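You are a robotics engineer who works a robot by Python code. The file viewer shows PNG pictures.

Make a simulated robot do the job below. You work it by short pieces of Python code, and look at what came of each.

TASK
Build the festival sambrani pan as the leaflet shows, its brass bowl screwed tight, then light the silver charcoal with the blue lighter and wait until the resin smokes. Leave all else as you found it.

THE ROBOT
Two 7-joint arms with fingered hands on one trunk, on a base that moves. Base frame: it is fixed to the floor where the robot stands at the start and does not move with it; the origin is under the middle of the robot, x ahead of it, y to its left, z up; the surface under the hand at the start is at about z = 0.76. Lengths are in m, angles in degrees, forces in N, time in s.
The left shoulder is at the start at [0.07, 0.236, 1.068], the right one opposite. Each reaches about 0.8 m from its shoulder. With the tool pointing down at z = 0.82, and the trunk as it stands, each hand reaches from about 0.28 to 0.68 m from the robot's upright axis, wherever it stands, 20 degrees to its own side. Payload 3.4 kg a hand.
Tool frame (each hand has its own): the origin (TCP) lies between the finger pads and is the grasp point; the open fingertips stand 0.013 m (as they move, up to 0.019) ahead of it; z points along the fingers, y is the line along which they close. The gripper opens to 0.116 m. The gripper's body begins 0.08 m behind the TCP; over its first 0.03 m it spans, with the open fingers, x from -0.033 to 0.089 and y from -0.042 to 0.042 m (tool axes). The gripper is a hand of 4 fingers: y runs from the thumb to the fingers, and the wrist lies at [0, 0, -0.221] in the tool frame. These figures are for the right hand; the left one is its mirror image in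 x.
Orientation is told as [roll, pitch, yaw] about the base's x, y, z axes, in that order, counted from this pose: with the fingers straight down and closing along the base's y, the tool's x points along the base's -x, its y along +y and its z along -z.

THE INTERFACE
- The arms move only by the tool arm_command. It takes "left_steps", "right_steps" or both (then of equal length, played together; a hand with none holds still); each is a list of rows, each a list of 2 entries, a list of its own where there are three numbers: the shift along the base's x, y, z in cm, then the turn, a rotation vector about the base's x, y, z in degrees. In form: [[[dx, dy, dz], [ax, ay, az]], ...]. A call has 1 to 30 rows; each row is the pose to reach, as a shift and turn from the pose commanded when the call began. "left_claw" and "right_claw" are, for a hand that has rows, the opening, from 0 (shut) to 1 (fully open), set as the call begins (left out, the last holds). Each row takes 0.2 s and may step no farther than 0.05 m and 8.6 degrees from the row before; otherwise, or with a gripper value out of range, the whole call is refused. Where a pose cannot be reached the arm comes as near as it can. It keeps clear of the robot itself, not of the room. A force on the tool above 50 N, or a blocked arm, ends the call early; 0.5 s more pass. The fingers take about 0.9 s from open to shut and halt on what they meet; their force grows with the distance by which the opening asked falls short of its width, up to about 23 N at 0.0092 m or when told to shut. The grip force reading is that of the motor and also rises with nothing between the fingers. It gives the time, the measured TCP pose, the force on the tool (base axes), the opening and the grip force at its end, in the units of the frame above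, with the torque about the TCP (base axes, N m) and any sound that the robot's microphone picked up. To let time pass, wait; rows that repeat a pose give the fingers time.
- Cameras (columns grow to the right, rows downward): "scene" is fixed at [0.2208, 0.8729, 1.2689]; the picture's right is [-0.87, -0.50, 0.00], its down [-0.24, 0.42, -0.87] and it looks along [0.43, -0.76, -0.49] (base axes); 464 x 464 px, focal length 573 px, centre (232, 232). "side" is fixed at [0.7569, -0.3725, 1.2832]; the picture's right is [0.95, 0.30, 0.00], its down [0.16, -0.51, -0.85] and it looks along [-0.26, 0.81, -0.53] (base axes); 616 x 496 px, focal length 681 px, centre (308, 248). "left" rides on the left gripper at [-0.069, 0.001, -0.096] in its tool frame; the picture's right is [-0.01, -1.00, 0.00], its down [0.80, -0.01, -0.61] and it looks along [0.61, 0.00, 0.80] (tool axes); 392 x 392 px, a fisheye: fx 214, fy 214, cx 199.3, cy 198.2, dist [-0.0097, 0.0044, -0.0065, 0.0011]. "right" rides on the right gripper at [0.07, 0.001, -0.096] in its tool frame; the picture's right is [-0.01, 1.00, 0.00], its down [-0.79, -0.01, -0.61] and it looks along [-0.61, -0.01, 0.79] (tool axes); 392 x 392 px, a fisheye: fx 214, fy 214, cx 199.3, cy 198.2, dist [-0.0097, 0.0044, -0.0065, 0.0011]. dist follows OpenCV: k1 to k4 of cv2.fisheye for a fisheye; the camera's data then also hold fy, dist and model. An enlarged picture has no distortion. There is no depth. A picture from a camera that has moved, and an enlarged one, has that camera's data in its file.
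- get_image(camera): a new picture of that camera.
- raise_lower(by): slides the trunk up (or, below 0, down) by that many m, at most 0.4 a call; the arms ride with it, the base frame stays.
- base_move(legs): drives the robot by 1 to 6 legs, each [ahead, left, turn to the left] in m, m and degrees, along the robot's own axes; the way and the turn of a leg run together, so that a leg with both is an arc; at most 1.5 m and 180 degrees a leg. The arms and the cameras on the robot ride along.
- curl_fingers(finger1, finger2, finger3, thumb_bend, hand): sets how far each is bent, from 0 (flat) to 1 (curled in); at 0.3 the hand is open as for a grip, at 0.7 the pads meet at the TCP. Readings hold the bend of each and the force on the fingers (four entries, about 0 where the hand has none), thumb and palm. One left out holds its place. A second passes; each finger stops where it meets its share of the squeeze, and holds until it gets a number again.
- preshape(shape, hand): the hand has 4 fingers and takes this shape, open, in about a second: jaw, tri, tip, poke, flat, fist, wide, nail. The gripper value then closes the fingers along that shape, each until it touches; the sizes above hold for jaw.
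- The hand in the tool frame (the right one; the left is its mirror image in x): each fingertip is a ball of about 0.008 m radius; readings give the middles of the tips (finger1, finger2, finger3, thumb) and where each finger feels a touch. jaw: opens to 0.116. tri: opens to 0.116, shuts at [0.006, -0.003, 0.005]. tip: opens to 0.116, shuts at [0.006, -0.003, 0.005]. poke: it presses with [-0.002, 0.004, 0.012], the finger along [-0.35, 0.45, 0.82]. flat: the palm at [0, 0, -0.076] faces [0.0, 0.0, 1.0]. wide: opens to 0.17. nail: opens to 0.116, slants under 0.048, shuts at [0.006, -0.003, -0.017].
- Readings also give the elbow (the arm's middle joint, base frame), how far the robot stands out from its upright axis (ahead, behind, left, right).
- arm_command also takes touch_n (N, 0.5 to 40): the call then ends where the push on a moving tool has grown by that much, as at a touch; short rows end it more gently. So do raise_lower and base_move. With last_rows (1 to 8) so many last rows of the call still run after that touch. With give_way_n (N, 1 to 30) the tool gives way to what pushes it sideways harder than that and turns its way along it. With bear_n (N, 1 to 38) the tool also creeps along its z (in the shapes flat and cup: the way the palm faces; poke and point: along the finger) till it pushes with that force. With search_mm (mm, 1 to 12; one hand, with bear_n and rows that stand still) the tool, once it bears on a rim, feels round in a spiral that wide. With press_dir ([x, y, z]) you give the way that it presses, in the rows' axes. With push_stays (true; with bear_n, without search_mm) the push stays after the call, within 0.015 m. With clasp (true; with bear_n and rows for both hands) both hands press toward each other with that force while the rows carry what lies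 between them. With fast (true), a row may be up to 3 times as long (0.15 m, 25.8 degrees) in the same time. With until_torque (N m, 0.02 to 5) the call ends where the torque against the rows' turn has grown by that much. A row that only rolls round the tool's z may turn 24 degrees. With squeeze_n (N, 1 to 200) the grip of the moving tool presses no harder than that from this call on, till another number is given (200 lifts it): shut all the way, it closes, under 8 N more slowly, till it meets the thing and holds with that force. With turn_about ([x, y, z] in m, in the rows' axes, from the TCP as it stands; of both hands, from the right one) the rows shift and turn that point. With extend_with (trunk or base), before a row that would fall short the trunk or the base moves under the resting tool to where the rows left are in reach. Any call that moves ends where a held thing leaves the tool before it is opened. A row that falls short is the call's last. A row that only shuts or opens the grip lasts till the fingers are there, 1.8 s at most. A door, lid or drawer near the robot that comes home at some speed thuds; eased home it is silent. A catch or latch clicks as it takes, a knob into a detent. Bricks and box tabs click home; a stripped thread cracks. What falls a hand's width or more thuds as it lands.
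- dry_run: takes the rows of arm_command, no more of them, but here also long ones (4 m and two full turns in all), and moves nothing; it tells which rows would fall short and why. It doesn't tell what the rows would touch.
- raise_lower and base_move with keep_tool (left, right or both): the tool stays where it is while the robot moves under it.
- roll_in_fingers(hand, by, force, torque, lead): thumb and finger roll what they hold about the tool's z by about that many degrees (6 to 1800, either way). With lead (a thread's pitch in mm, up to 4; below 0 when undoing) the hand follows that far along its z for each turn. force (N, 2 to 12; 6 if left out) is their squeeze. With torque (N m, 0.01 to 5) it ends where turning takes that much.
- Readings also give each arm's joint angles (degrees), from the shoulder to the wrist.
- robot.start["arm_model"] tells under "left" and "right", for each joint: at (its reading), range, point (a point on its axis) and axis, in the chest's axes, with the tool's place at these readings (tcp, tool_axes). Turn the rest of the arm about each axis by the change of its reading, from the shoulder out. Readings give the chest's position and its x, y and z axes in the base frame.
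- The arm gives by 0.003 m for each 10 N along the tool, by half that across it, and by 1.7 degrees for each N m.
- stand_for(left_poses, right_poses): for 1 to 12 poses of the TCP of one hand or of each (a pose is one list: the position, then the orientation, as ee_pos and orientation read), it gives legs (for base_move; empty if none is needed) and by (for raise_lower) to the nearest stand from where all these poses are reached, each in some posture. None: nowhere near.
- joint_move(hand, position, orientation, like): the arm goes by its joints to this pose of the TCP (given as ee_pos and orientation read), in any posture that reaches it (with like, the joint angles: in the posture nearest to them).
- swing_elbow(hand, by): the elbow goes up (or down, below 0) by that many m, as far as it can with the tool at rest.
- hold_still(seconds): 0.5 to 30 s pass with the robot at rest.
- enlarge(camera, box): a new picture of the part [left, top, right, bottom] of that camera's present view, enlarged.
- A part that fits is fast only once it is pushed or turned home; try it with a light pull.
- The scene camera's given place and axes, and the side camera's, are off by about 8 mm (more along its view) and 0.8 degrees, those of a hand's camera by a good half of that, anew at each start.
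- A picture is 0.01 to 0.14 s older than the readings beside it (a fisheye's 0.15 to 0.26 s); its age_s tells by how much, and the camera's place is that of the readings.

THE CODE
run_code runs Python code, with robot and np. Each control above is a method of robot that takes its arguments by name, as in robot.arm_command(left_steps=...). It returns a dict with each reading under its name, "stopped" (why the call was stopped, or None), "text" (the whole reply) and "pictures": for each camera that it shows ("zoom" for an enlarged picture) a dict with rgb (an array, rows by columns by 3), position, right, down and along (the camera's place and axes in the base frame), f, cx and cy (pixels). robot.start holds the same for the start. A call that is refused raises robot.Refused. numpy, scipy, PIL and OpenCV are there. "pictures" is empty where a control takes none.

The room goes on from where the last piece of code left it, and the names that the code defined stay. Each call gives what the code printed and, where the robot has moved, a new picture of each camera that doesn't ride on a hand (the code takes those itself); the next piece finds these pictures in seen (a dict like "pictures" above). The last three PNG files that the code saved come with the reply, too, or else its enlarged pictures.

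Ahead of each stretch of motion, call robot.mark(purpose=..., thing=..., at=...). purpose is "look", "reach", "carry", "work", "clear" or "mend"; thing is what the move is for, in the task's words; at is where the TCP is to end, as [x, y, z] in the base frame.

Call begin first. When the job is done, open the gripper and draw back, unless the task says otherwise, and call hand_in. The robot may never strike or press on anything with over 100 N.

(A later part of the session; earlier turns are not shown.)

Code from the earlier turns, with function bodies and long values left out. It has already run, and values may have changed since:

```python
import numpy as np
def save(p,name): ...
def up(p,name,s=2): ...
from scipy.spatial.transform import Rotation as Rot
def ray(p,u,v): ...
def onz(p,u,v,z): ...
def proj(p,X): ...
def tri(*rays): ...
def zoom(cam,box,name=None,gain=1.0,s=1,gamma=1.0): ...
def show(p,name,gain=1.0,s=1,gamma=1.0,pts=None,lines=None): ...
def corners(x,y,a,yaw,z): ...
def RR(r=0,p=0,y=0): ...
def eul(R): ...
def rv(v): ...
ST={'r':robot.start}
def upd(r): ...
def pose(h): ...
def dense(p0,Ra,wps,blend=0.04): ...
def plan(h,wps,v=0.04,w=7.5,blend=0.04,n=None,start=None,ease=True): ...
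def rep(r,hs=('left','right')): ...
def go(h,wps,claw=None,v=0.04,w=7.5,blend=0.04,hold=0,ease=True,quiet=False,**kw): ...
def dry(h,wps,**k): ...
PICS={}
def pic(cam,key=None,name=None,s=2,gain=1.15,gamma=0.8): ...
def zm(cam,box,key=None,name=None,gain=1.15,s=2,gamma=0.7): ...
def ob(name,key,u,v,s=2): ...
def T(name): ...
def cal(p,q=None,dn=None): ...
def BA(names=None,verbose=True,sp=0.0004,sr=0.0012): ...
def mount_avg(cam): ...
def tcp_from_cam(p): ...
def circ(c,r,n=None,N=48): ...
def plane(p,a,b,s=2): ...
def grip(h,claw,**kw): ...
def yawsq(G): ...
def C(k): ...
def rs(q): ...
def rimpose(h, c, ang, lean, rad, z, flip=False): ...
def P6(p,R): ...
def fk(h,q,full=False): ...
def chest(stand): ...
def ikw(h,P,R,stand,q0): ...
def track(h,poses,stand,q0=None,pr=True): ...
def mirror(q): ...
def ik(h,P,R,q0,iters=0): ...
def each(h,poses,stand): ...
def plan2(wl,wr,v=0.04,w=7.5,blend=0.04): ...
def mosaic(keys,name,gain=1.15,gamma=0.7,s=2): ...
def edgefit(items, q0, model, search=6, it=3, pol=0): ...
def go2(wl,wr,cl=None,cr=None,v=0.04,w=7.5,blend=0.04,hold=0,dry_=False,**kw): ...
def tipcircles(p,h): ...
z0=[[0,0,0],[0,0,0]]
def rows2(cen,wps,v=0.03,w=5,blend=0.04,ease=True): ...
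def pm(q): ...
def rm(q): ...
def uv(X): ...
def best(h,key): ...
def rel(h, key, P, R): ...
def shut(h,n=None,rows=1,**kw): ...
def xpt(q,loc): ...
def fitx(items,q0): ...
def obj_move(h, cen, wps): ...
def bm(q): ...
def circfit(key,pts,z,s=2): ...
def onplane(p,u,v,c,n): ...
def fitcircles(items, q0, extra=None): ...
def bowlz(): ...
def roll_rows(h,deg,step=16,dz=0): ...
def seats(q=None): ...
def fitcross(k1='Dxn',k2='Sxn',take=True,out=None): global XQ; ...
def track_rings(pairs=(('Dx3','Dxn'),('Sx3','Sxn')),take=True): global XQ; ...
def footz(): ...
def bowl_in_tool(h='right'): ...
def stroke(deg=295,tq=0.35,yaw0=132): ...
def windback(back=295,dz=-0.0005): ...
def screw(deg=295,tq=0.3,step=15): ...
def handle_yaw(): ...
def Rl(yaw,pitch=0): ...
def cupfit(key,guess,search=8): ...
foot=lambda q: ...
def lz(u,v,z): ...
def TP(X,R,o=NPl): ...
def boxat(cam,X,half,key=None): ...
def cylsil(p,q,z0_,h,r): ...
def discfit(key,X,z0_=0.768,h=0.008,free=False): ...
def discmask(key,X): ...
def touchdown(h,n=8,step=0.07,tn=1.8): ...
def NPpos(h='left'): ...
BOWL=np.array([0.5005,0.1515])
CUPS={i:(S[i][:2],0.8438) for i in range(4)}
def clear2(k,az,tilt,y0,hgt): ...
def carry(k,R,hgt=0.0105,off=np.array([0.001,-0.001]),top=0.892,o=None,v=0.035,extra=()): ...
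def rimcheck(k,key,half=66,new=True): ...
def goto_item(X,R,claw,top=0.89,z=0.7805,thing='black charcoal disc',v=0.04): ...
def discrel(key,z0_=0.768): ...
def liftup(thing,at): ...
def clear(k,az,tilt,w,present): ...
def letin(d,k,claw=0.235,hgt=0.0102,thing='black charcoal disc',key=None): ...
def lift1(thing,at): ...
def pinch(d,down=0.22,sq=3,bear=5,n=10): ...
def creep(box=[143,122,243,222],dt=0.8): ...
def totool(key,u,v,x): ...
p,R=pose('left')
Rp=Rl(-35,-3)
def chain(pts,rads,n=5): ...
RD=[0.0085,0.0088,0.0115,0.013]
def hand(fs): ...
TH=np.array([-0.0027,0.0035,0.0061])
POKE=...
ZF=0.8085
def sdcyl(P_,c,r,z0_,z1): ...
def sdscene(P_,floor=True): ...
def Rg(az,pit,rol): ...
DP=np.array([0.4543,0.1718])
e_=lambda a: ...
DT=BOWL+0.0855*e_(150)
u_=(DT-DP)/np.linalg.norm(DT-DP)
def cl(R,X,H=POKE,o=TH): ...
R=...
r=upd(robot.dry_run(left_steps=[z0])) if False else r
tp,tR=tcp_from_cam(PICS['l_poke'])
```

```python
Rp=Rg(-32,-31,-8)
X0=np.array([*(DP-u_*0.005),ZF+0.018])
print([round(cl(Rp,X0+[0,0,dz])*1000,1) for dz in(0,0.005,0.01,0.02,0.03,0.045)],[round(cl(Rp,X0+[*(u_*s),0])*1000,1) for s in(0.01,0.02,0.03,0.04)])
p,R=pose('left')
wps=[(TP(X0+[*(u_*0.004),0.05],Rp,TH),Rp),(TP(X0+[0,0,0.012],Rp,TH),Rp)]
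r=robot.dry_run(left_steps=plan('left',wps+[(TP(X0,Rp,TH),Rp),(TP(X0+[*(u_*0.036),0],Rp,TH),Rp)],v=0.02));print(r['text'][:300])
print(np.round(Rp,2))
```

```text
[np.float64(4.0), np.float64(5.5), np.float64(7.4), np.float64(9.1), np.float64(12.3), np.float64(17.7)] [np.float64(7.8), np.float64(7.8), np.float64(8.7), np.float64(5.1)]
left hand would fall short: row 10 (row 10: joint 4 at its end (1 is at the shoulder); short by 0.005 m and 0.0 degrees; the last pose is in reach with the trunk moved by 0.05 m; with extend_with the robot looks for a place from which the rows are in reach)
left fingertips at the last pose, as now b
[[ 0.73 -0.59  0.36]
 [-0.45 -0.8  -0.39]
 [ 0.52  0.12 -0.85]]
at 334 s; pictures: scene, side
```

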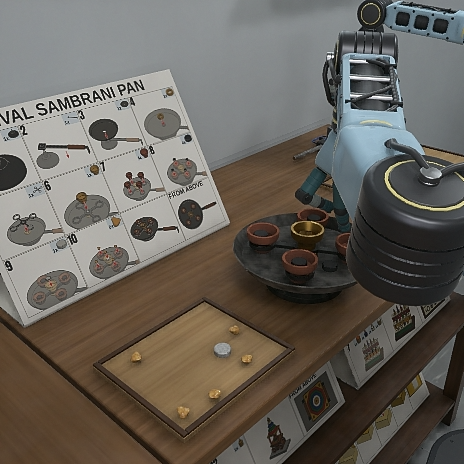

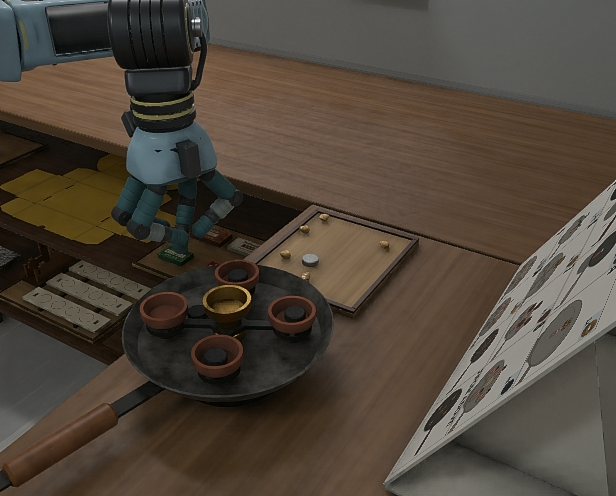

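```python
Rp=Rg(-32,-28,-7);Rp2=Rg(-32,-20,-3)
X0=np.array([*(DP-u_*0.004),ZF+0.018])
Ri=lambda t:Rot.from_rotvec(Rot.from_matrix(Rp2@Rp.T).as_rotvec()*t).as_matrix()@Rp
print([round(cl(Rp,X0+[0,0,dz])*1000,1) for dz in(0,0.005,0.01,0.02,0.03,0.045)],[round(cl(Ri(s/0.036),X0+[*(u_*s),0])*1000,1) for s in(0.006,0.012,0.02,0.03,0.036)])
wps=[(TP(X0+[*(u_*0.004),0.05],Rp,TH),Rp),(TP(X0+[0,0,0.012],Rp,TH),Rp)]
r=robot.dry_run(left_steps=plan('left',wps+[(TP(X0,Rp,TH),Rp),(TP(X0+[*(u_*0.036),0],Rp2,TH),Rp2)],v=0.02));print(r['text'][:200])
if 'fall short' not in r['text'][:60]:
    robot.mark(purpose='mend',thing='black charcoal disc',at=list(TP(X0,Rp,TH)))
    r=go('left',wps,v=0.02,w=6,blend=0.012,hold=1);print(r['left_fingertips'],r['left_bend'])
    pic('left','l_pk','a.png',gain=1.4)
    zm('side',[135,250,265,355],'zs_p','b.png',s=1.5,gain=1.5,gamma=0.6)
    zm('scene',[270,205,370,305],'zc_p','c.png',s=2,gain=1.5,gamma=0.6)
```

```text
[np.float64(4.8), np.float64(6.4), np.float64(8.5), np.float64(9.2), np.float64(13.2), np.float64(18.5)] [np.float64(7.9), np.float64(8.1), np.float64(8.1), np.float64(9.0), np.float64(9.5)]
every row is in reach
left fingertips at the last pose, as now bent (base frame): [[0.405, 0.196, 0.841], [0.435, 0.178, 0.857], [0.448, 0.199, 0.856], [0.429, 0.191, 0.825]]
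t 336.2 stopped: None
  left [0.4614, 0.1726, 0.8431] [7.4, 28.0, 148.0] F [-1.1, -0.1, 0.3] T [-0.04, -0.01, -0.02] w 0.0 g 0.1 ff [0.1, 0.0, 0.0, 0.0, 0.0, 0.1]
  | left joints allow a turn about the tool's z of: [110.0, -230.0]
[[-0.019, 0.0134, -0.0206], [0.0187, 0.0128, -0.0205], [0.0194, -0.013, -0.021], [-0.0013, 0.0006, 0.0065]] [0.73, 0.73, 0.73, 0.28]
at 336 s; pictures: scene, side, a.png, b.png, c.png
```

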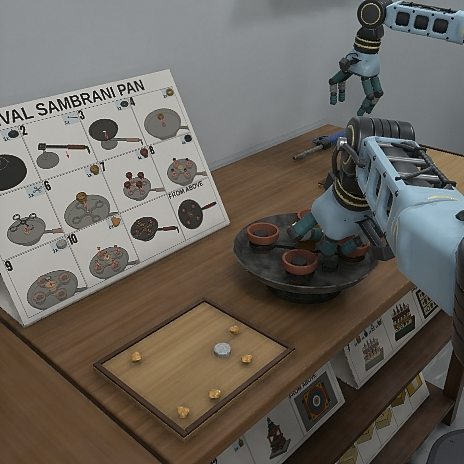

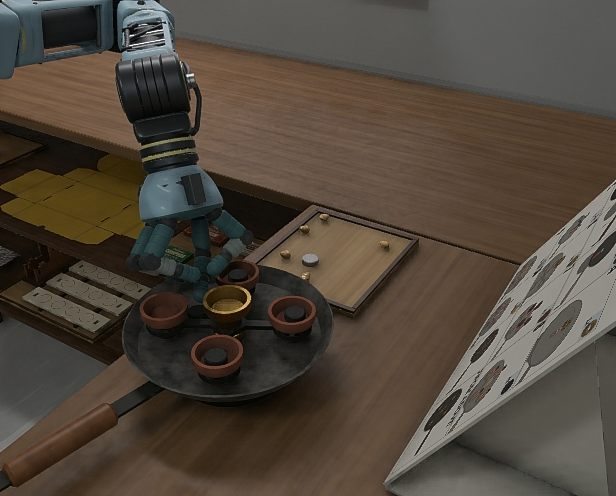

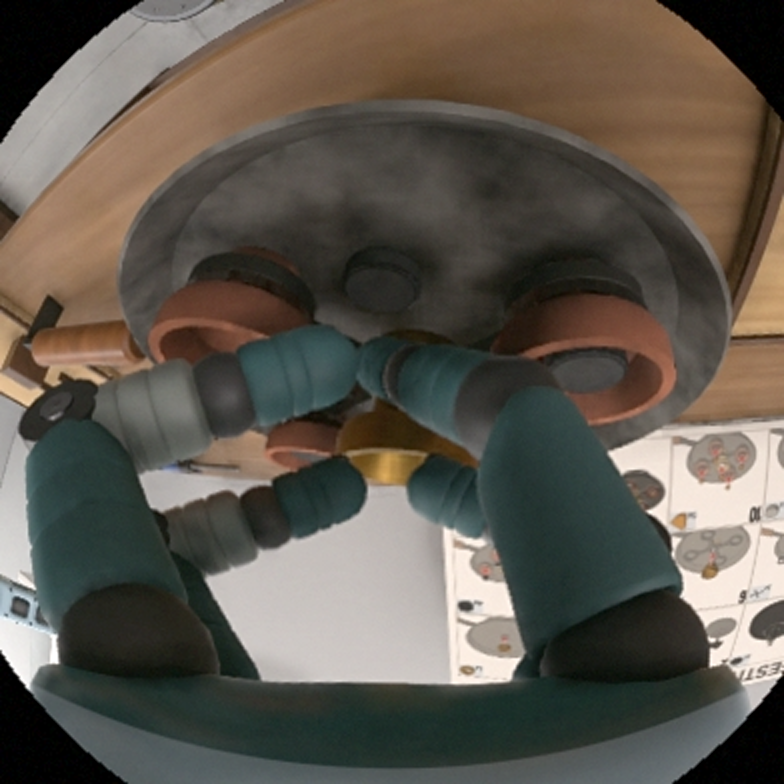

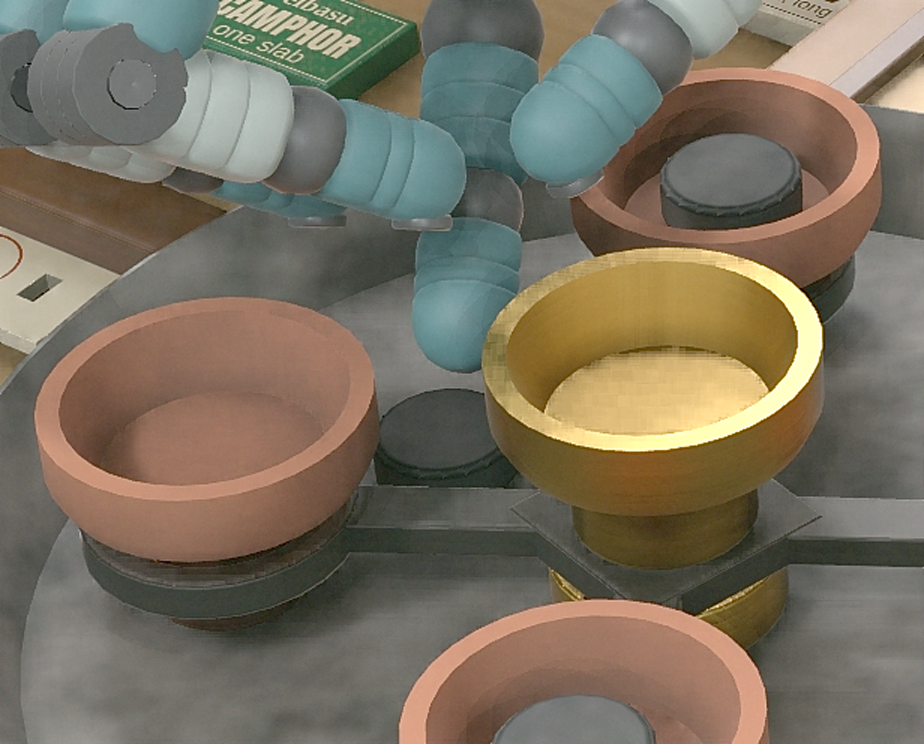

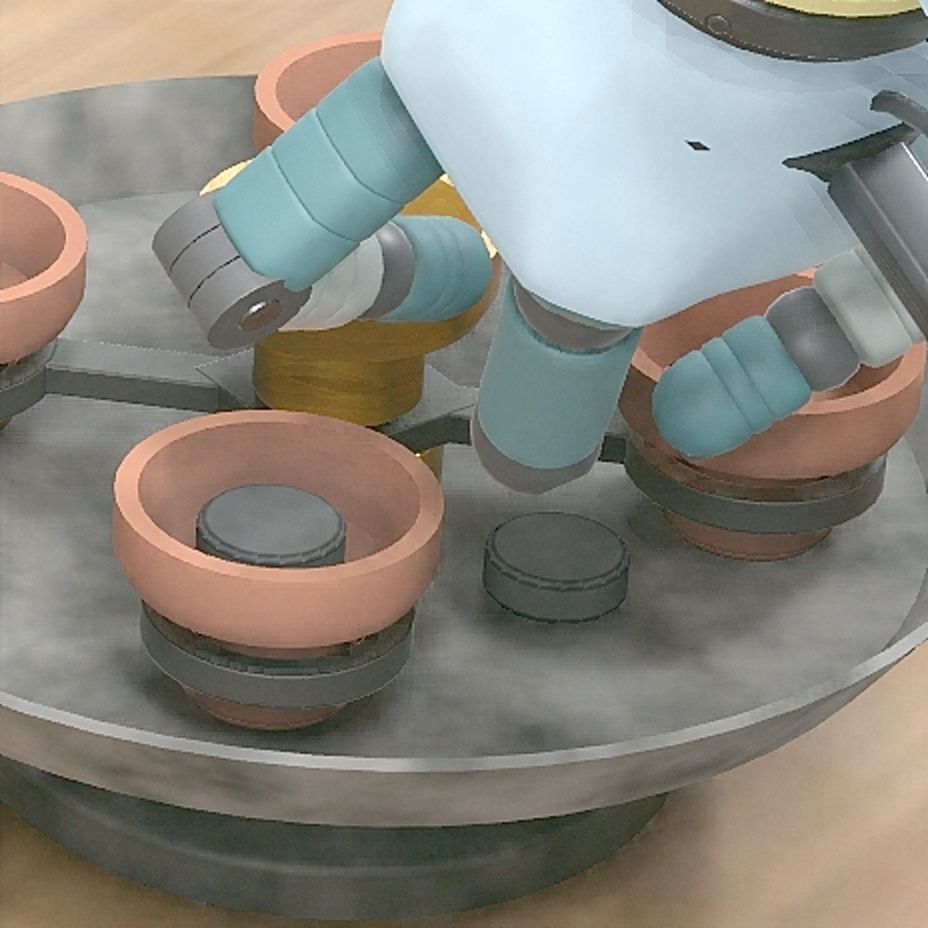

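```python
TH=np.array([-0.0013,0.0006,0.0065])
POKE=hand([[TH,(-0.0078,-0.0075,-0.0075),(-0.019,-0.021,-0.033),(-0.018,-0.028,-0.078)],
 [(-0.019,0.0134,-0.0206),(-0.019,0.028,-0.030),(-0.019,0.058,-0.041),(-0.019,0.028,-0.08)],
 [(0.019,0.013,-0.0207),(0.019,0.028,-0.030),(0.019,0.058,-0.041),(0.019,0.028,-0.08)],
 [(0.019,-0.013,-0.0207),(0.019,-0.028,-0.030),(0.019,-0.058,-0.041),(0.019,-0.028,-0.08)]])
zm('left',[150,100,230,180],'z_pk','a.png',gain=1.8,gamma=0.6)
tp,tR=tcp_from_cam(PICS['z_pk']);print('thumb',tp+tR@TH)
for z in(0.8075,0.8085,0.8095):
    print(z,onz(C('l_pk'),382/2,287/2,z+0.007))
print(tri(ray(C('l_pk'),382/2,287/2),ray(C('z_p'),360/2,404/2)))
print(tri(ray(C('zs_p'),446/1.5,430/1.5),ray(C('zc_p'),557/2,546/2)))
for back,zz in[(0.004,0.0175),(0.008,0.0175),(0.011,0.016),(0.014,0.014),(0.0165,0.0125)]:
    print(back,[(a,p_,r_,round(cl(Rg(a,p_,r_),np.array([*(DP-u_*back),ZF+zz]),POKE,TH)*1000,1)) for a,p_,r_ in[(-32,-28,-7),(-32,-33,-7),(-36,-35,-3),(-45,-36,5)]])
```

```text
thumb [0.4598 0.1696 0.8376]
0.8075 [0.4541 0.169  0.8145]
0.8085 [0.4531 0.1699 0.8155]
0.8095 [0.4522 0.1707 0.8165]
(array([0.4522, 0.1739, 0.8184]), [0.0023, 0.0023])
(array([0.4547, 0.1685, 0.8171]), [0.0001, 0.0001])
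0.004 [(-32, -28, -7, np.float64(3.8)), (-32, -33, -7, np.float64(4.5)), (-36, -35, -3, np.float64(4.6)), (-45, -36, 5, np.float64(4.0))]
0.008 [(-32, -28, -7, np.float64(2.0)), (-32, -33, -7, np.float64(2.6)), (-36, -35, -3, np.float64(2.7)), (-45, -36, 5, np.float64(2.1))]
0.011 [(-32, -28, -7, np.float64(0.4)), (-32, -33, -7, np.float64(0.6)), (-36, -35, -3, np.float64(0.7)), (-45, -36, 5, np.float64(0.4))]
0.014 [(-32, -28, -7, np.float64(-2.4)), (-32, -33, -7, np.float64(-1.7)), (-36, -35, -3, np.float64(-2.2)), (-45, -36, 5, np.float64(-1.6))]
0.0165 [(-32, -28, -7, np.float64(-4.8)), (-32, -33, -7, np.float64(-4.3)), (-36, -35, -3, np.float64(-5.0)), (-45, -36, 5, np.float64(-2.9))]
at 336 s; pictures: a.png
```

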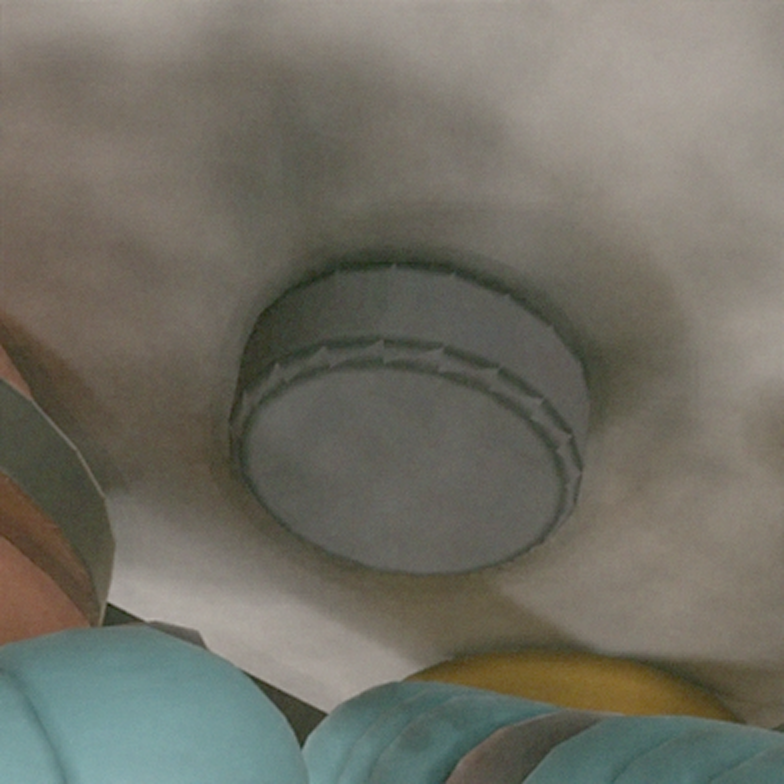

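```python
DP=np.array([0.4538,0.1690]);u_=(DT-DP)/np.linalg.norm(DT-DP)
X0=np.array([*(DP-u_*0.003),0.829])
print(round(cl(Rp,X0-[0,0,0.003],POKE,TH)*1000,1))
Pt,Rt=rel('left','z_pk',TP(X0,Rp,TH),Rp)
go('left',[(Pt,Rt)],v=0.008)
r=touchdown('left',n=8,step=0.07,tn=1.5);print(r.get('left_touch'));p,R=pose('left');print(p+R@TH)
if r['stopped']:
    rows=[[[*(u_*0.3*(i+1)),0],[0,0,0]] for i in range(4)]
    r=upd(robot.arm_command(left_steps=rows+[rows[-1]],bear_n=2.5,press_dir=[0,0,-1]));rep(r,('left',));print(r.get('left_touch'));p,R=pose('left');print(p+R@TH)
zm('left',[140,110,240,210],'z_pk2','a.png',gain=1.8,gamma=0.6)
zm('side',[135,250,265,355],'zs_p','b.png',s=1.5,gain=1.5,gamma=0.6)
zm('scene',[270,205,370,305],'zc_p','c.png',s=2,gain=1.5,gamma=0.6)
```

```text
6.0
t 337.3 stopped: None
  left [0.4562, 0.1684, 0.8351] [7.4, 28.0, 148.0] F [-0.4, 0.8, -0.2] T [-0.01, 0.0, 0.01] w 0.0 g 0.0 ff [0.0, 0.0, 0.0, 0.1, 0.0, 0.1]
  | left joints allow a turn about the tool's z of: [110.0, -230.0]
t 339.1 stopped: stopped in row 7 (left hand): the force on the tool changed by as much as was asked; the commanded pose now lies on the row's line, as far along as the tool got
  left [0.4547, 0.169, 0.8306] [7.3, 28.0, 148.0] F [0.2, 0.5, 2.1] T [0.01, -0.02, 0.0] w 0.0 g 0.1 ff [0.0, 0.0, 0.0, 0.1, 1.6, 0.0]
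  | left joints allow a turn about the tool's z of: [110.0, -230.0]
  | stopped in row 7 (left hand): the force on the tool changed by as much as was asked; the commanded pose now lies on the row's line, as far along as the tool got
[None, None, None, [-0.0013, -0.0008, 0.0157]]
[0.4555 0.1668 0.8244]
t 340.5 stopped: None
  left [0.4474, 0.1761, 0.8313] [7.2, 28.0, 148.0] F [-0.1, -0.4, 0.7] T [-0.04, -0.03, -0.01] w 0.0 g 0.0 ff [0.1, 0.0, 0.1, 0.0, 1.9, 0.0]
  | left joints allow a turn about the tool's z of: [110.0, -230.0]
[None, None, None, [-0.0021, -0.0018, 0.0159]]
[0.4482 0.1739 0.8251]
at 340 s; pictures: scene, side, a.png, b.png, c.png
```

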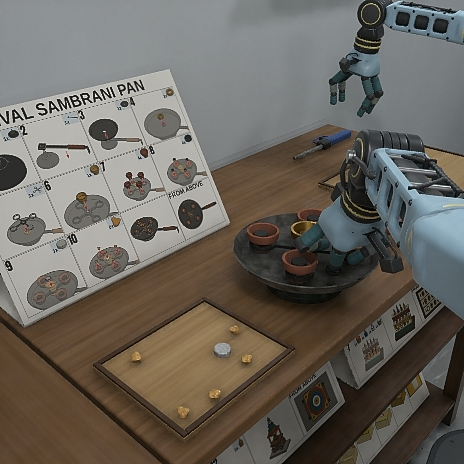

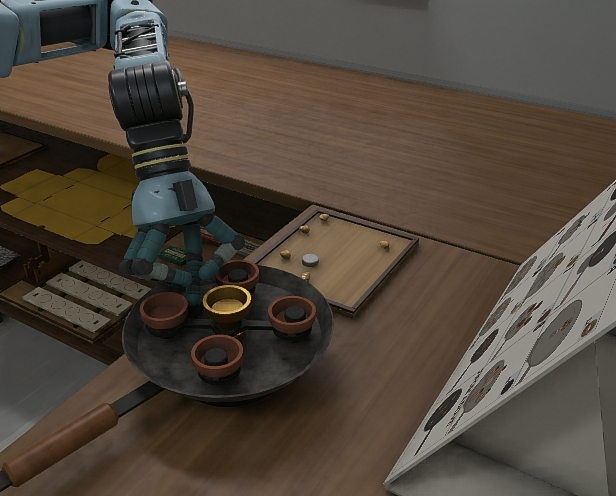

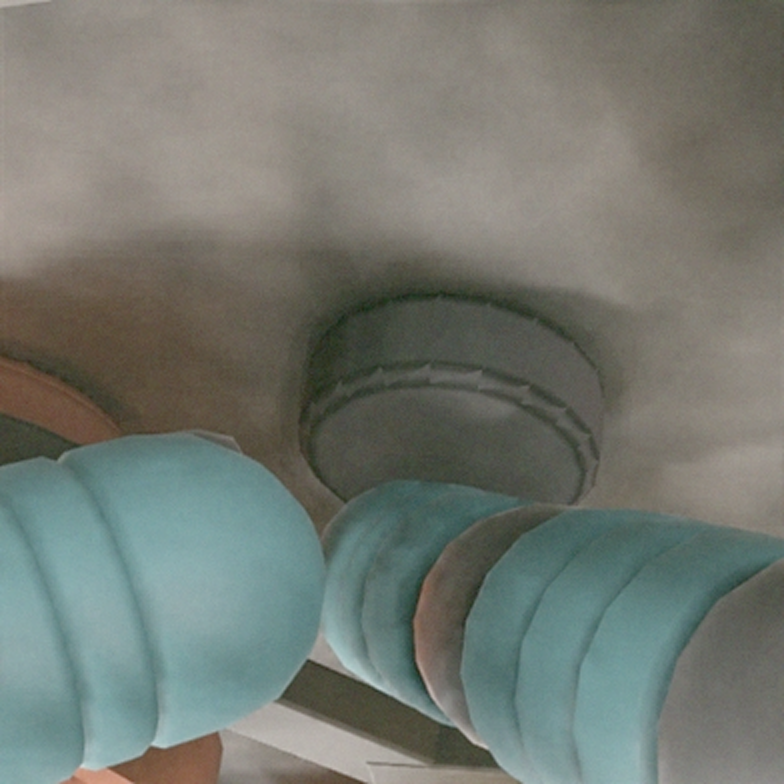

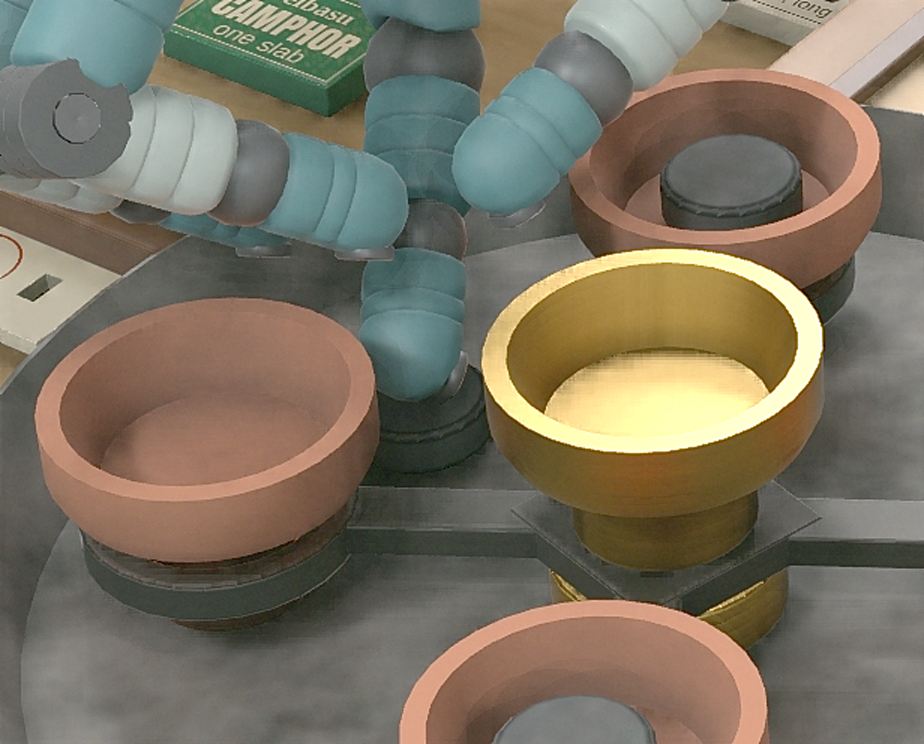

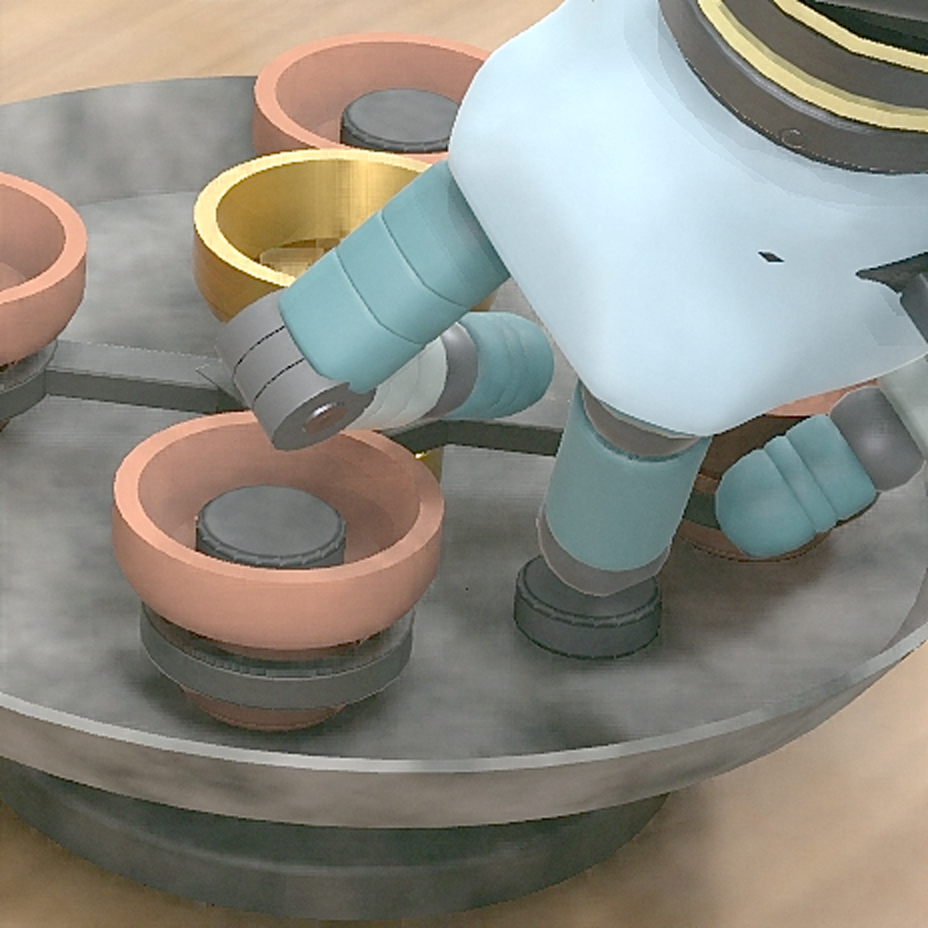

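```python
d0=onz(C('zc_p'),588/2,581/2,0.8171)[:2]+[-0.0009,0.0005];print(d0,d0-DP)
DT=BOWL+[-0.0005,-0.0005]+0.0858*e_(150);sh=DT-d0;print(sh,np.linalg.norm(sh))
p,R=pose('left');NAIL=np.array([-0.002,-0.001,0.0158]);c=p+R@NAIL
R_e=Rg(-32,-23,-5)@Rp.T@R
rows=plan('left',[(TP(c+[*sh,0],R_e,NAIL),R_e)],v=0.004)
r=robot.dry_run(left_steps=rows);print(len(rows),r['text'][:150])
if r['text'].startswith('every'):
    r=upd(robot.arm_command(left_steps=rows+[rows[-1]],bear_n=2.5,press_dir=[0,0,-1]));rep(r,('left',));print(r.get('left_touch'));p,R=pose('left');print(p+R@NAIL-c)
zm('left',[140,110,240,210],'z_pk2','a.png',gain=1.8,gamma=0.6)
zm('side',[135,250,265,355],'zs_p','b.png',s=1.5,gain=1.5,gamma=0.6)
zm('scene',[280,215,380,315],'zc_p','c.png',s=2,gain=1.5,gamma=0.6)
```

```text
[0.4457 0.1763] [-0.0081  0.0073]
[-0.02    0.0176] 0.02668960149089534
8 every row is in reach
left fingertips at the last pose, as now bent (base frame): [[0.399, 0.198, 0.845], [0.429, 0.179, 0.859], [0.443, 0.201, 0.857]
t 342.6 stopped: None
  left [0.428, 0.193, 0.8328] [4.9, 23.3, 147.6] F [0.8, -1.3, 3.6] T [0.02, -0.05, -0.02] w 0.0 g 0.0 ff [0.0, 0.0, 0.0, 0.0, 3.7, 0.0]
  | left joints allow a turn about the tool's z of: [110.0, -230.0]
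[None, None, None, [-0.0021, -0.0002, 0.0154]]
[-0.0201  0.0181  0.0011]
at 343 s; pictures: scene, side, a.png, b.png, c.png
```

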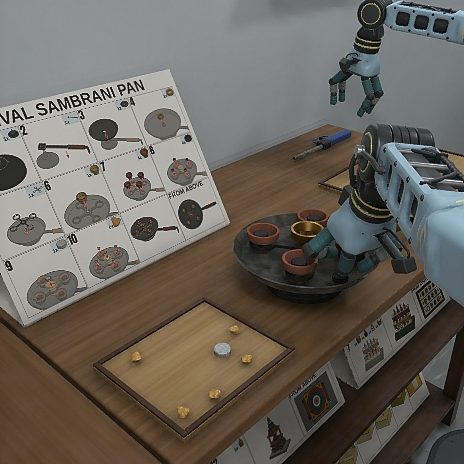

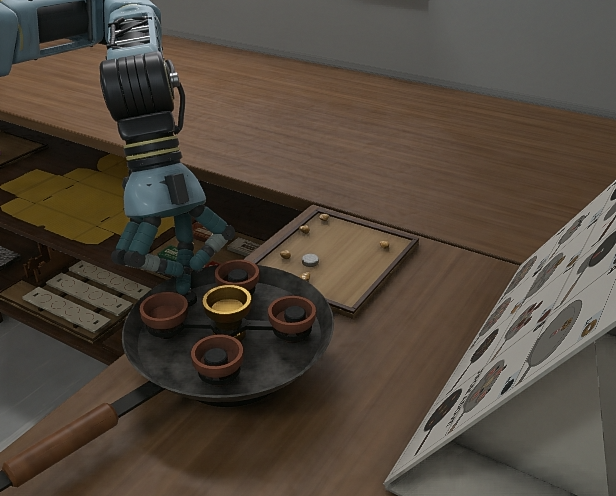

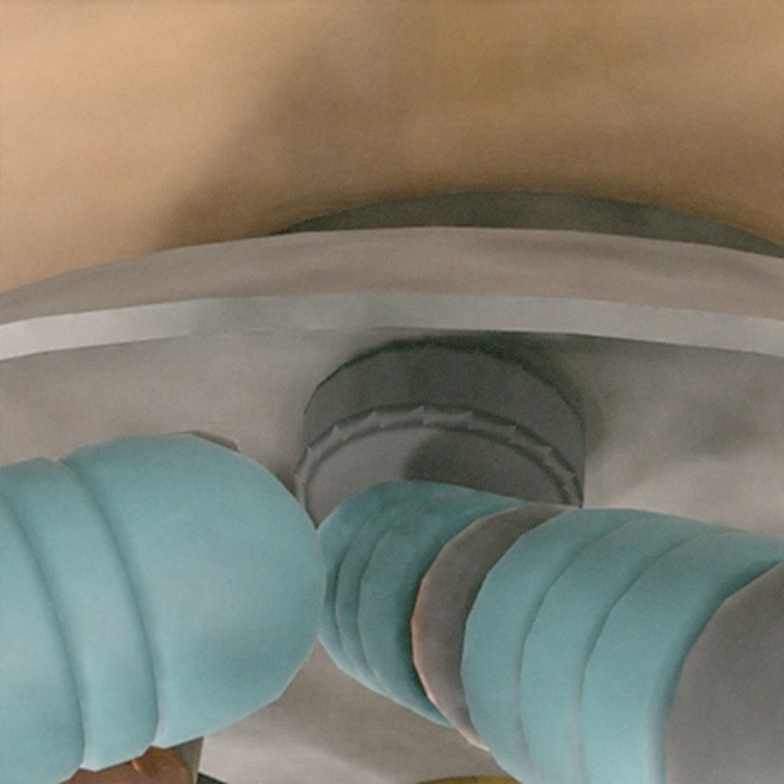

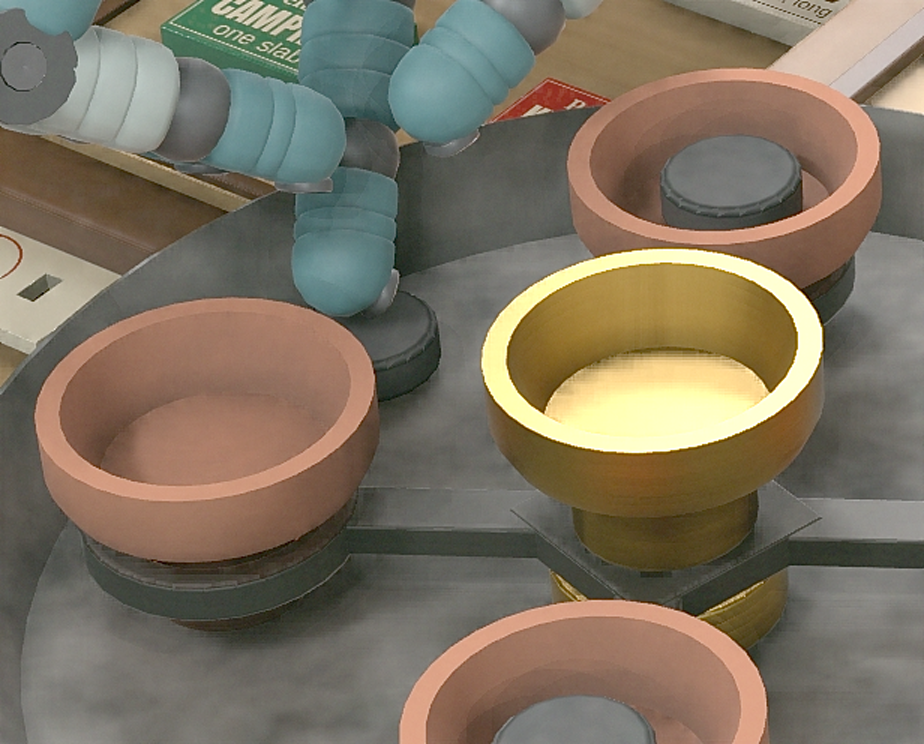

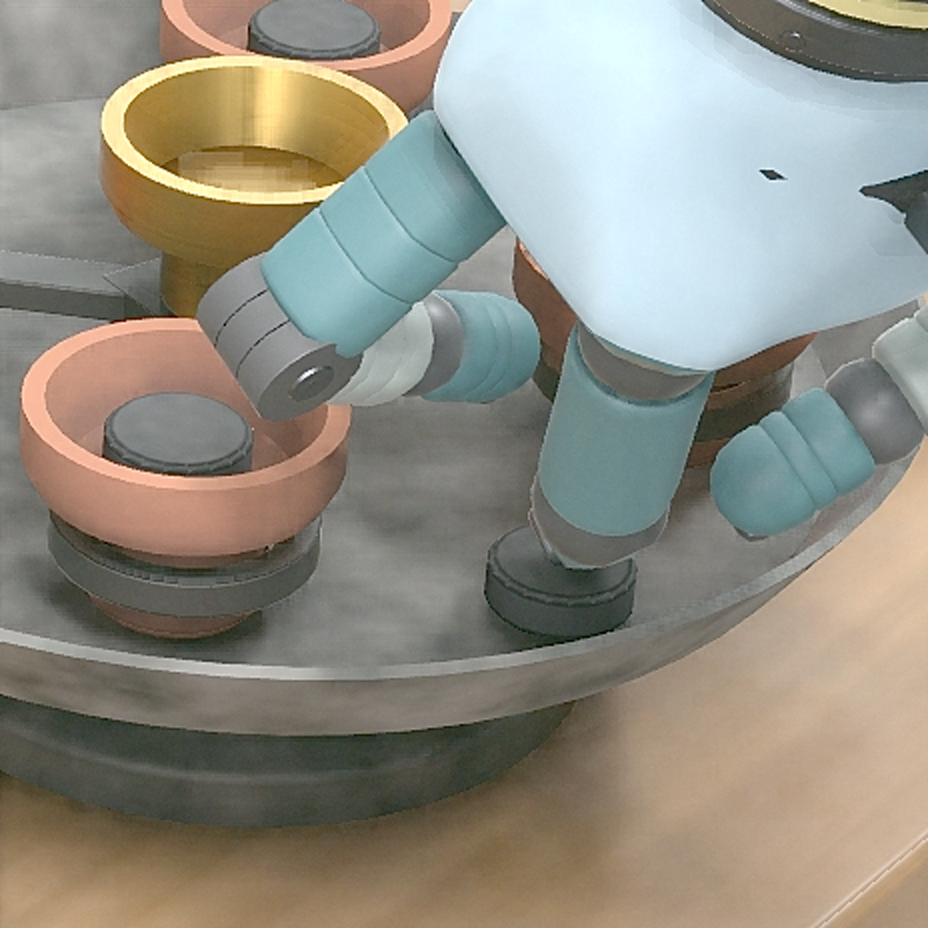

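```python
d1=onz(C('zc_p'),562/2,561/2,0.8171)[:2];d2=onz(C('zs_p'),374/1.5,331/1.5,0.8171)[:2]
Bf=BOWL
print(d1,d2,np.linalg.norm(d1-Bf),np.degrees(np.arctan2(*(d1-Bf)[::-1])))
q=circfit('z_pk2',[(297,480),(312,445),(345,422),(420,408),(500,418),(555,450),(582,495)],0.8155);print('hand',q,np.linalg.norm(q[:2]-Bf))
print('rim r',[np.linalg.norm(onz(C('z_pk2'),u/2,v/2,0.8235)[:2]-Bf).round(4) for u,v in[(50,315),(420,292),(750,315),(420,328)]],[np.linalg.norm(onz(C('zc_p'),u/2,v/2,0.8243)[:2]-Bf).round(4) for u,v in[(350,668),(350,681),(700,608),(705,618)]])
def nailhand(yn,yf):
    fs=[]
    for x,y in[(-0.019,yn),(0.019,yf)]:
        for s in(1,-1):
            fs.append([(x,s*y,-0.0175),(x,s*(y+0.0138),-0.0293),(x,s*(0.043+y*0.98 if y>0.012 else 0.049+y*0.5),-0.0435),(x,s*0.028,-0.08)])
    return hand(fs)
FN=np.array([0.019,0,-0.0175])
for rr in(0.080,0.082,0.084,0.086,0.0875):
    X=np.array([*(BOWL+rr*e_(150)),ZF+0.0086]);out=[]
    for az in(-33,-30,-27):
        for pit in(0,1.5):
            R=Rl(az,pit);m=[]
            for yn,yf in[(0.0225,0.0225),(0.015,0.017),(0.0065,0.017)]:
                H=nailhand(yn,yf);P_=(H[0]-FN)@R.T+X;c=sdscene(P_,False)-H[1];m.append((round(c[:30].min()*1000,1),round(c[30:].min()*1000,1)))
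            out.append((az,pit,min(a for a,b in m),min(b for a,b in m)))
    print(rr,[tuple(float(x) for x in o) for o in out])
```

```text
[0.4302 0.1904] [0.4324 0.1886] 0.08034258040772331 151.04482480578451
hand [0.4309 0.1902 0.0113] 0.07963978586791275
rim r [np.float64(0.1108), np.float64(0.1108), np.float64(0.111), np.float64(0.1078)] [np.float64(0.1078), np.float64(0.1111), np.float64(0.109), np.float64(0.1114)]
0.08 [(-33.0, 0.0, -3.9, -6.8), (-33.0, 1.5, -4.0, -7.4), (-30.0, 0.0, -3.4, -4.1), (-30.0, 1.5, -3.5, -4.7), (-27.0, 0.0, -3.9, -6.5), (-27.0, 1.5, -4.0, -7.1)]
0.082 [(-33.0, 0.0, -1.9, -4.8), (-33.0, 1.5, -2.1, -5.4), (-30.0, 0.0, -1.4, -2.1), (-30.0, 1.5, -1.6, -2.7), (-27.0, 0.0, -1.9, -4.5), (-27.0, 1.5, -2.1, -5.1)]
0.084 [(-33.0, 0.0, 0.1, -2.8), (-33.0, 1.5, -0.1, -3.4), (-30.0, 0.0, 0.6, -0.1), (-30.0, 1.5, 0.4, -0.7), (-27.0, 0.0, 0.1, -2.5), (-27.0, 1.5, -0.1, -3.1)]
0.086 [(-33.0, 0.0, 2.1, -0.9), (-33.0, 1.5, 1.9, -1.4), (-30.0, 0.0, 2.6, 1.9), (-30.0, 1.5, 2.4, 1.3), (-27.0, 0.0, 2.1, -0.6), (-27.0, 1.5, 1.9, -1.1)]
0.0875 [(-33.0, 0.0, 3.5, 0.6), (-33.0, 1.5, 3.4, 0.0), (-30.0, 0.0, 4.1, 3.3), (-30.0, 1.5, 3.9, 2.8), (-27.0, 0.0, 3.5, 0.9), (-27.0, 1.5, 3.4, 0.4)]
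at 343 s; pictures: none, as the robot has not moved
```

```python
sh=BOWL+0.087*e_(150)-np.array([0.4307,0.1901]);print(sh)
p,R=pose('left');c=p+R@NAIL;print(c)
rows=[[[*(sh*100*(i+1)/5),0],[0,0,0]] for i in range(5)]
r=robot.dry_run(left_steps=rows);print(r['text'][:100])
r=upd(robot.arm_command(left_steps=rows+[rows[-1]],bear_n=2,press_dir=[0,0,-1]));rep(r,('left',));print(r.get('left_touch'));p,R=pose('left');print(p+R@NAIL-c)
zm('left',[140,110,240,210],'z_pk2','a.png',gain=1.8,gamma=0.6)
zm('side',[135,250,265,355],'zs_p','b.png',s=1.5,gain=1.5,gamma=0.6)
zm('scene',[280,215,380,315],'zc_p','c.png',s=2,gain=1.5,gamma=0.6)
```

```text
[-0.0055  0.0049]
[0.4315 0.1903 0.8175]
every row is in reach
left fingertips at the last pose, as now bent (base frame): [[0.394, 0.203, 0.
t 343.8 stopped: None
  left [0.4252, 0.197, 0.8329] [5.1, 23.3, 147.6] F [-0.5, -0.2, 2.6] T [-0.02, 0.02, 0.02] w 0.0 g 0.0 ff [0.0, 0.1, 0.0, 0.0, 2.1, 0.0]
  | left hand out of reach, approached as far as the arm can: row 4 (row 4: joint 4 at its end (1 is at the shoulder); short by 0.001 m and 0.0 degrees)
  | left joints allow a turn about the tool's z of: [110.0, -230.0]
[None, None, None, [-0.0016, -0.0023, 0.0158]]
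[-0.0028  0.004   0.0001]
at 344 s; pictures: scene, side, a.png, b.png, c.png
```

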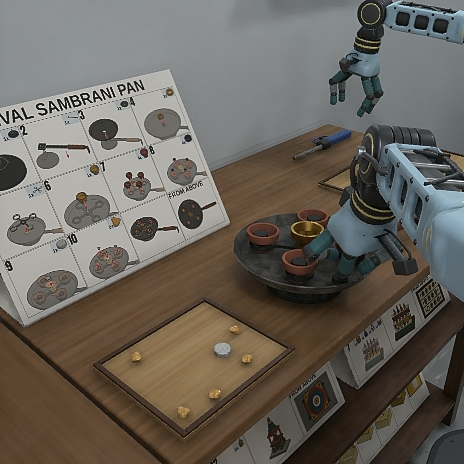

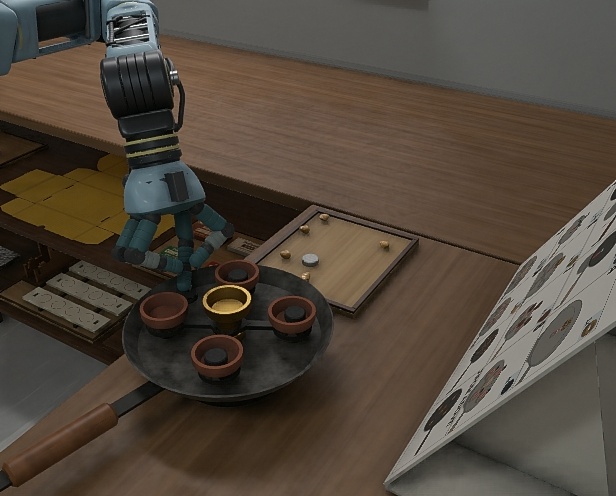

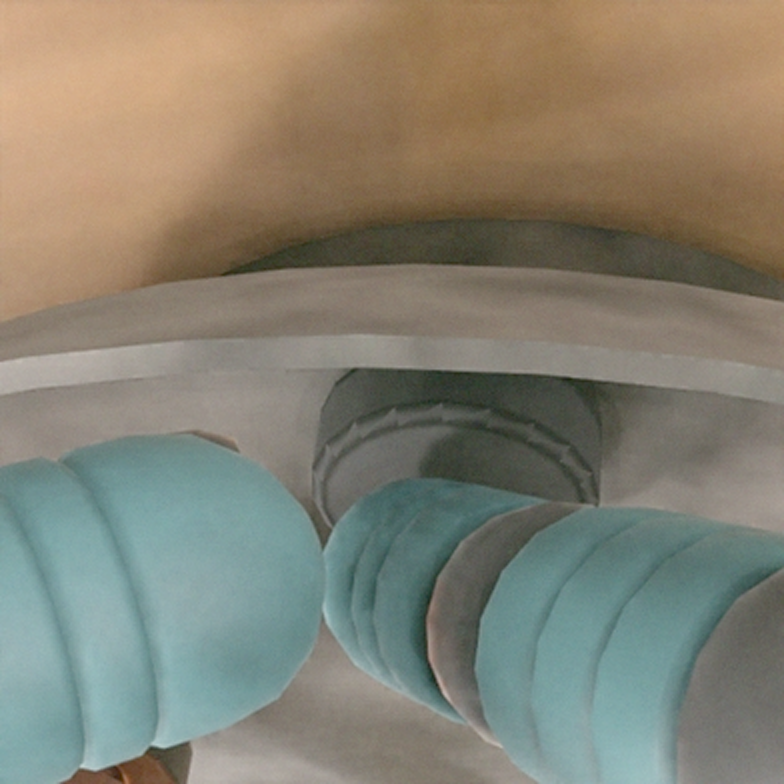

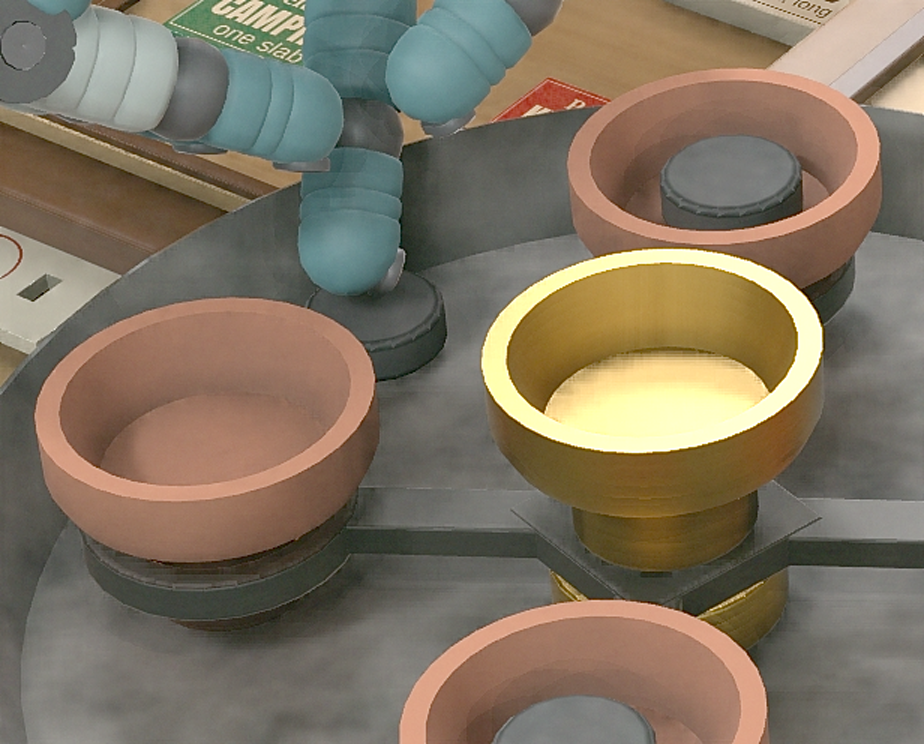

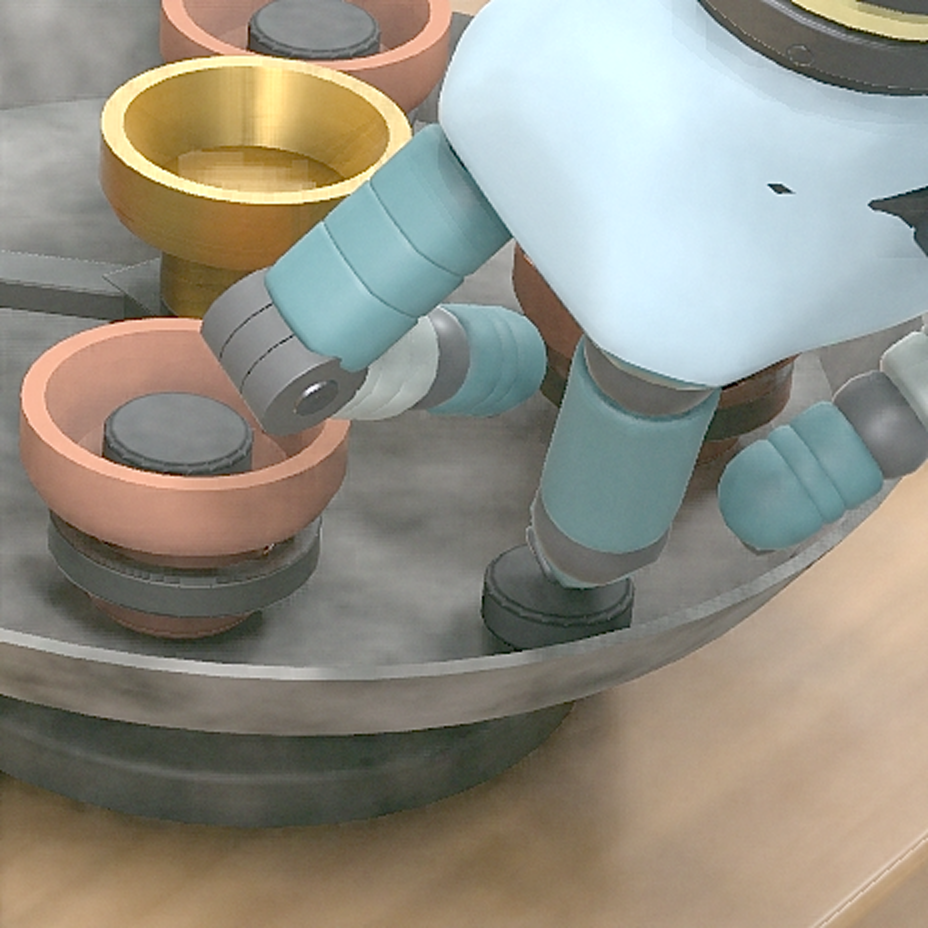

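```python
d1=onz(C('zc_p'),559/2,579/2,0.8171)[:2];d2=onz(C('zs_p'),378/1.5,311/1.5,0.8171)[:2]
q=circfit('z_pk2',[(313,480),(328,445),(360,420),(440,404),(520,418),(570,450),(597,495)],0.8155)
for d in(d1,d2,q[:2]): print(d,np.linalg.norm(d-BOWL).round(4),np.degrees(np.arctan2(*(d-BOWL)[::-1])).round(1))
dm=(d1+q[:2])/2;sh=BOWL+0.087*e_(149.7)-dm;print(sh)
p,R=pose('left');c=p+R@NAIL
R_e=Rg(-32,-19,-3)
rows=plan('left',[(TP(c+[*sh,0],R_e,NAIL),R_e)],v=0.004,w=1.3)
print(len(rows),rows[-1])
r=upd(robot.arm_command(left_steps=rows+[rows[-1]],bear_n=2,press_dir=[0,0,-1]));rep(r,('left',));print(r.get('left_touch'));p,R=pose('left');print(p+R@NAIL-c)
zm('left',[140,110,240,210],'z_pk2','a.png',gain=1.8,gamma=0.6)
zm('side',[135,250,265,355],'zs_p','b.png',s=1.5,gain=1.5,gamma=0.6)
zm('scene',[280,215,380,315],'zc_p','c.png',s=2,gain=1.5,gamma=0.6)
```

```text
[0.4289 0.1954] 0.084 148.5
[0.4306 0.1938] 0.0817 148.8
[0.428 0.195] 0.0846 149.1
[-0.003   0.0002]
6 [[-0.237, -0.091, 0.029], [3.949, 2.594, 1.158]]
t 345.8 stopped: None
  left [0.421, 0.1967, 0.8334] [2.9, 18.8, 148.2] F [-0.1, 0.3, 0.9] T [0.0, 0.0, 0.0] w 0.0 g 0.1 ff [0.1, 0.1, 0.0, 0.0, 0.6, 0.1]
  | left joints allow a turn about the tool's z of: [110.0, -230.0]
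[None, None, None, [-0.0023, -0.0013, 0.0164]]
[-0.0049  0.0009  0.0002]
at 346 s; pictures: scene, side, a.png, b.png, c.png
```

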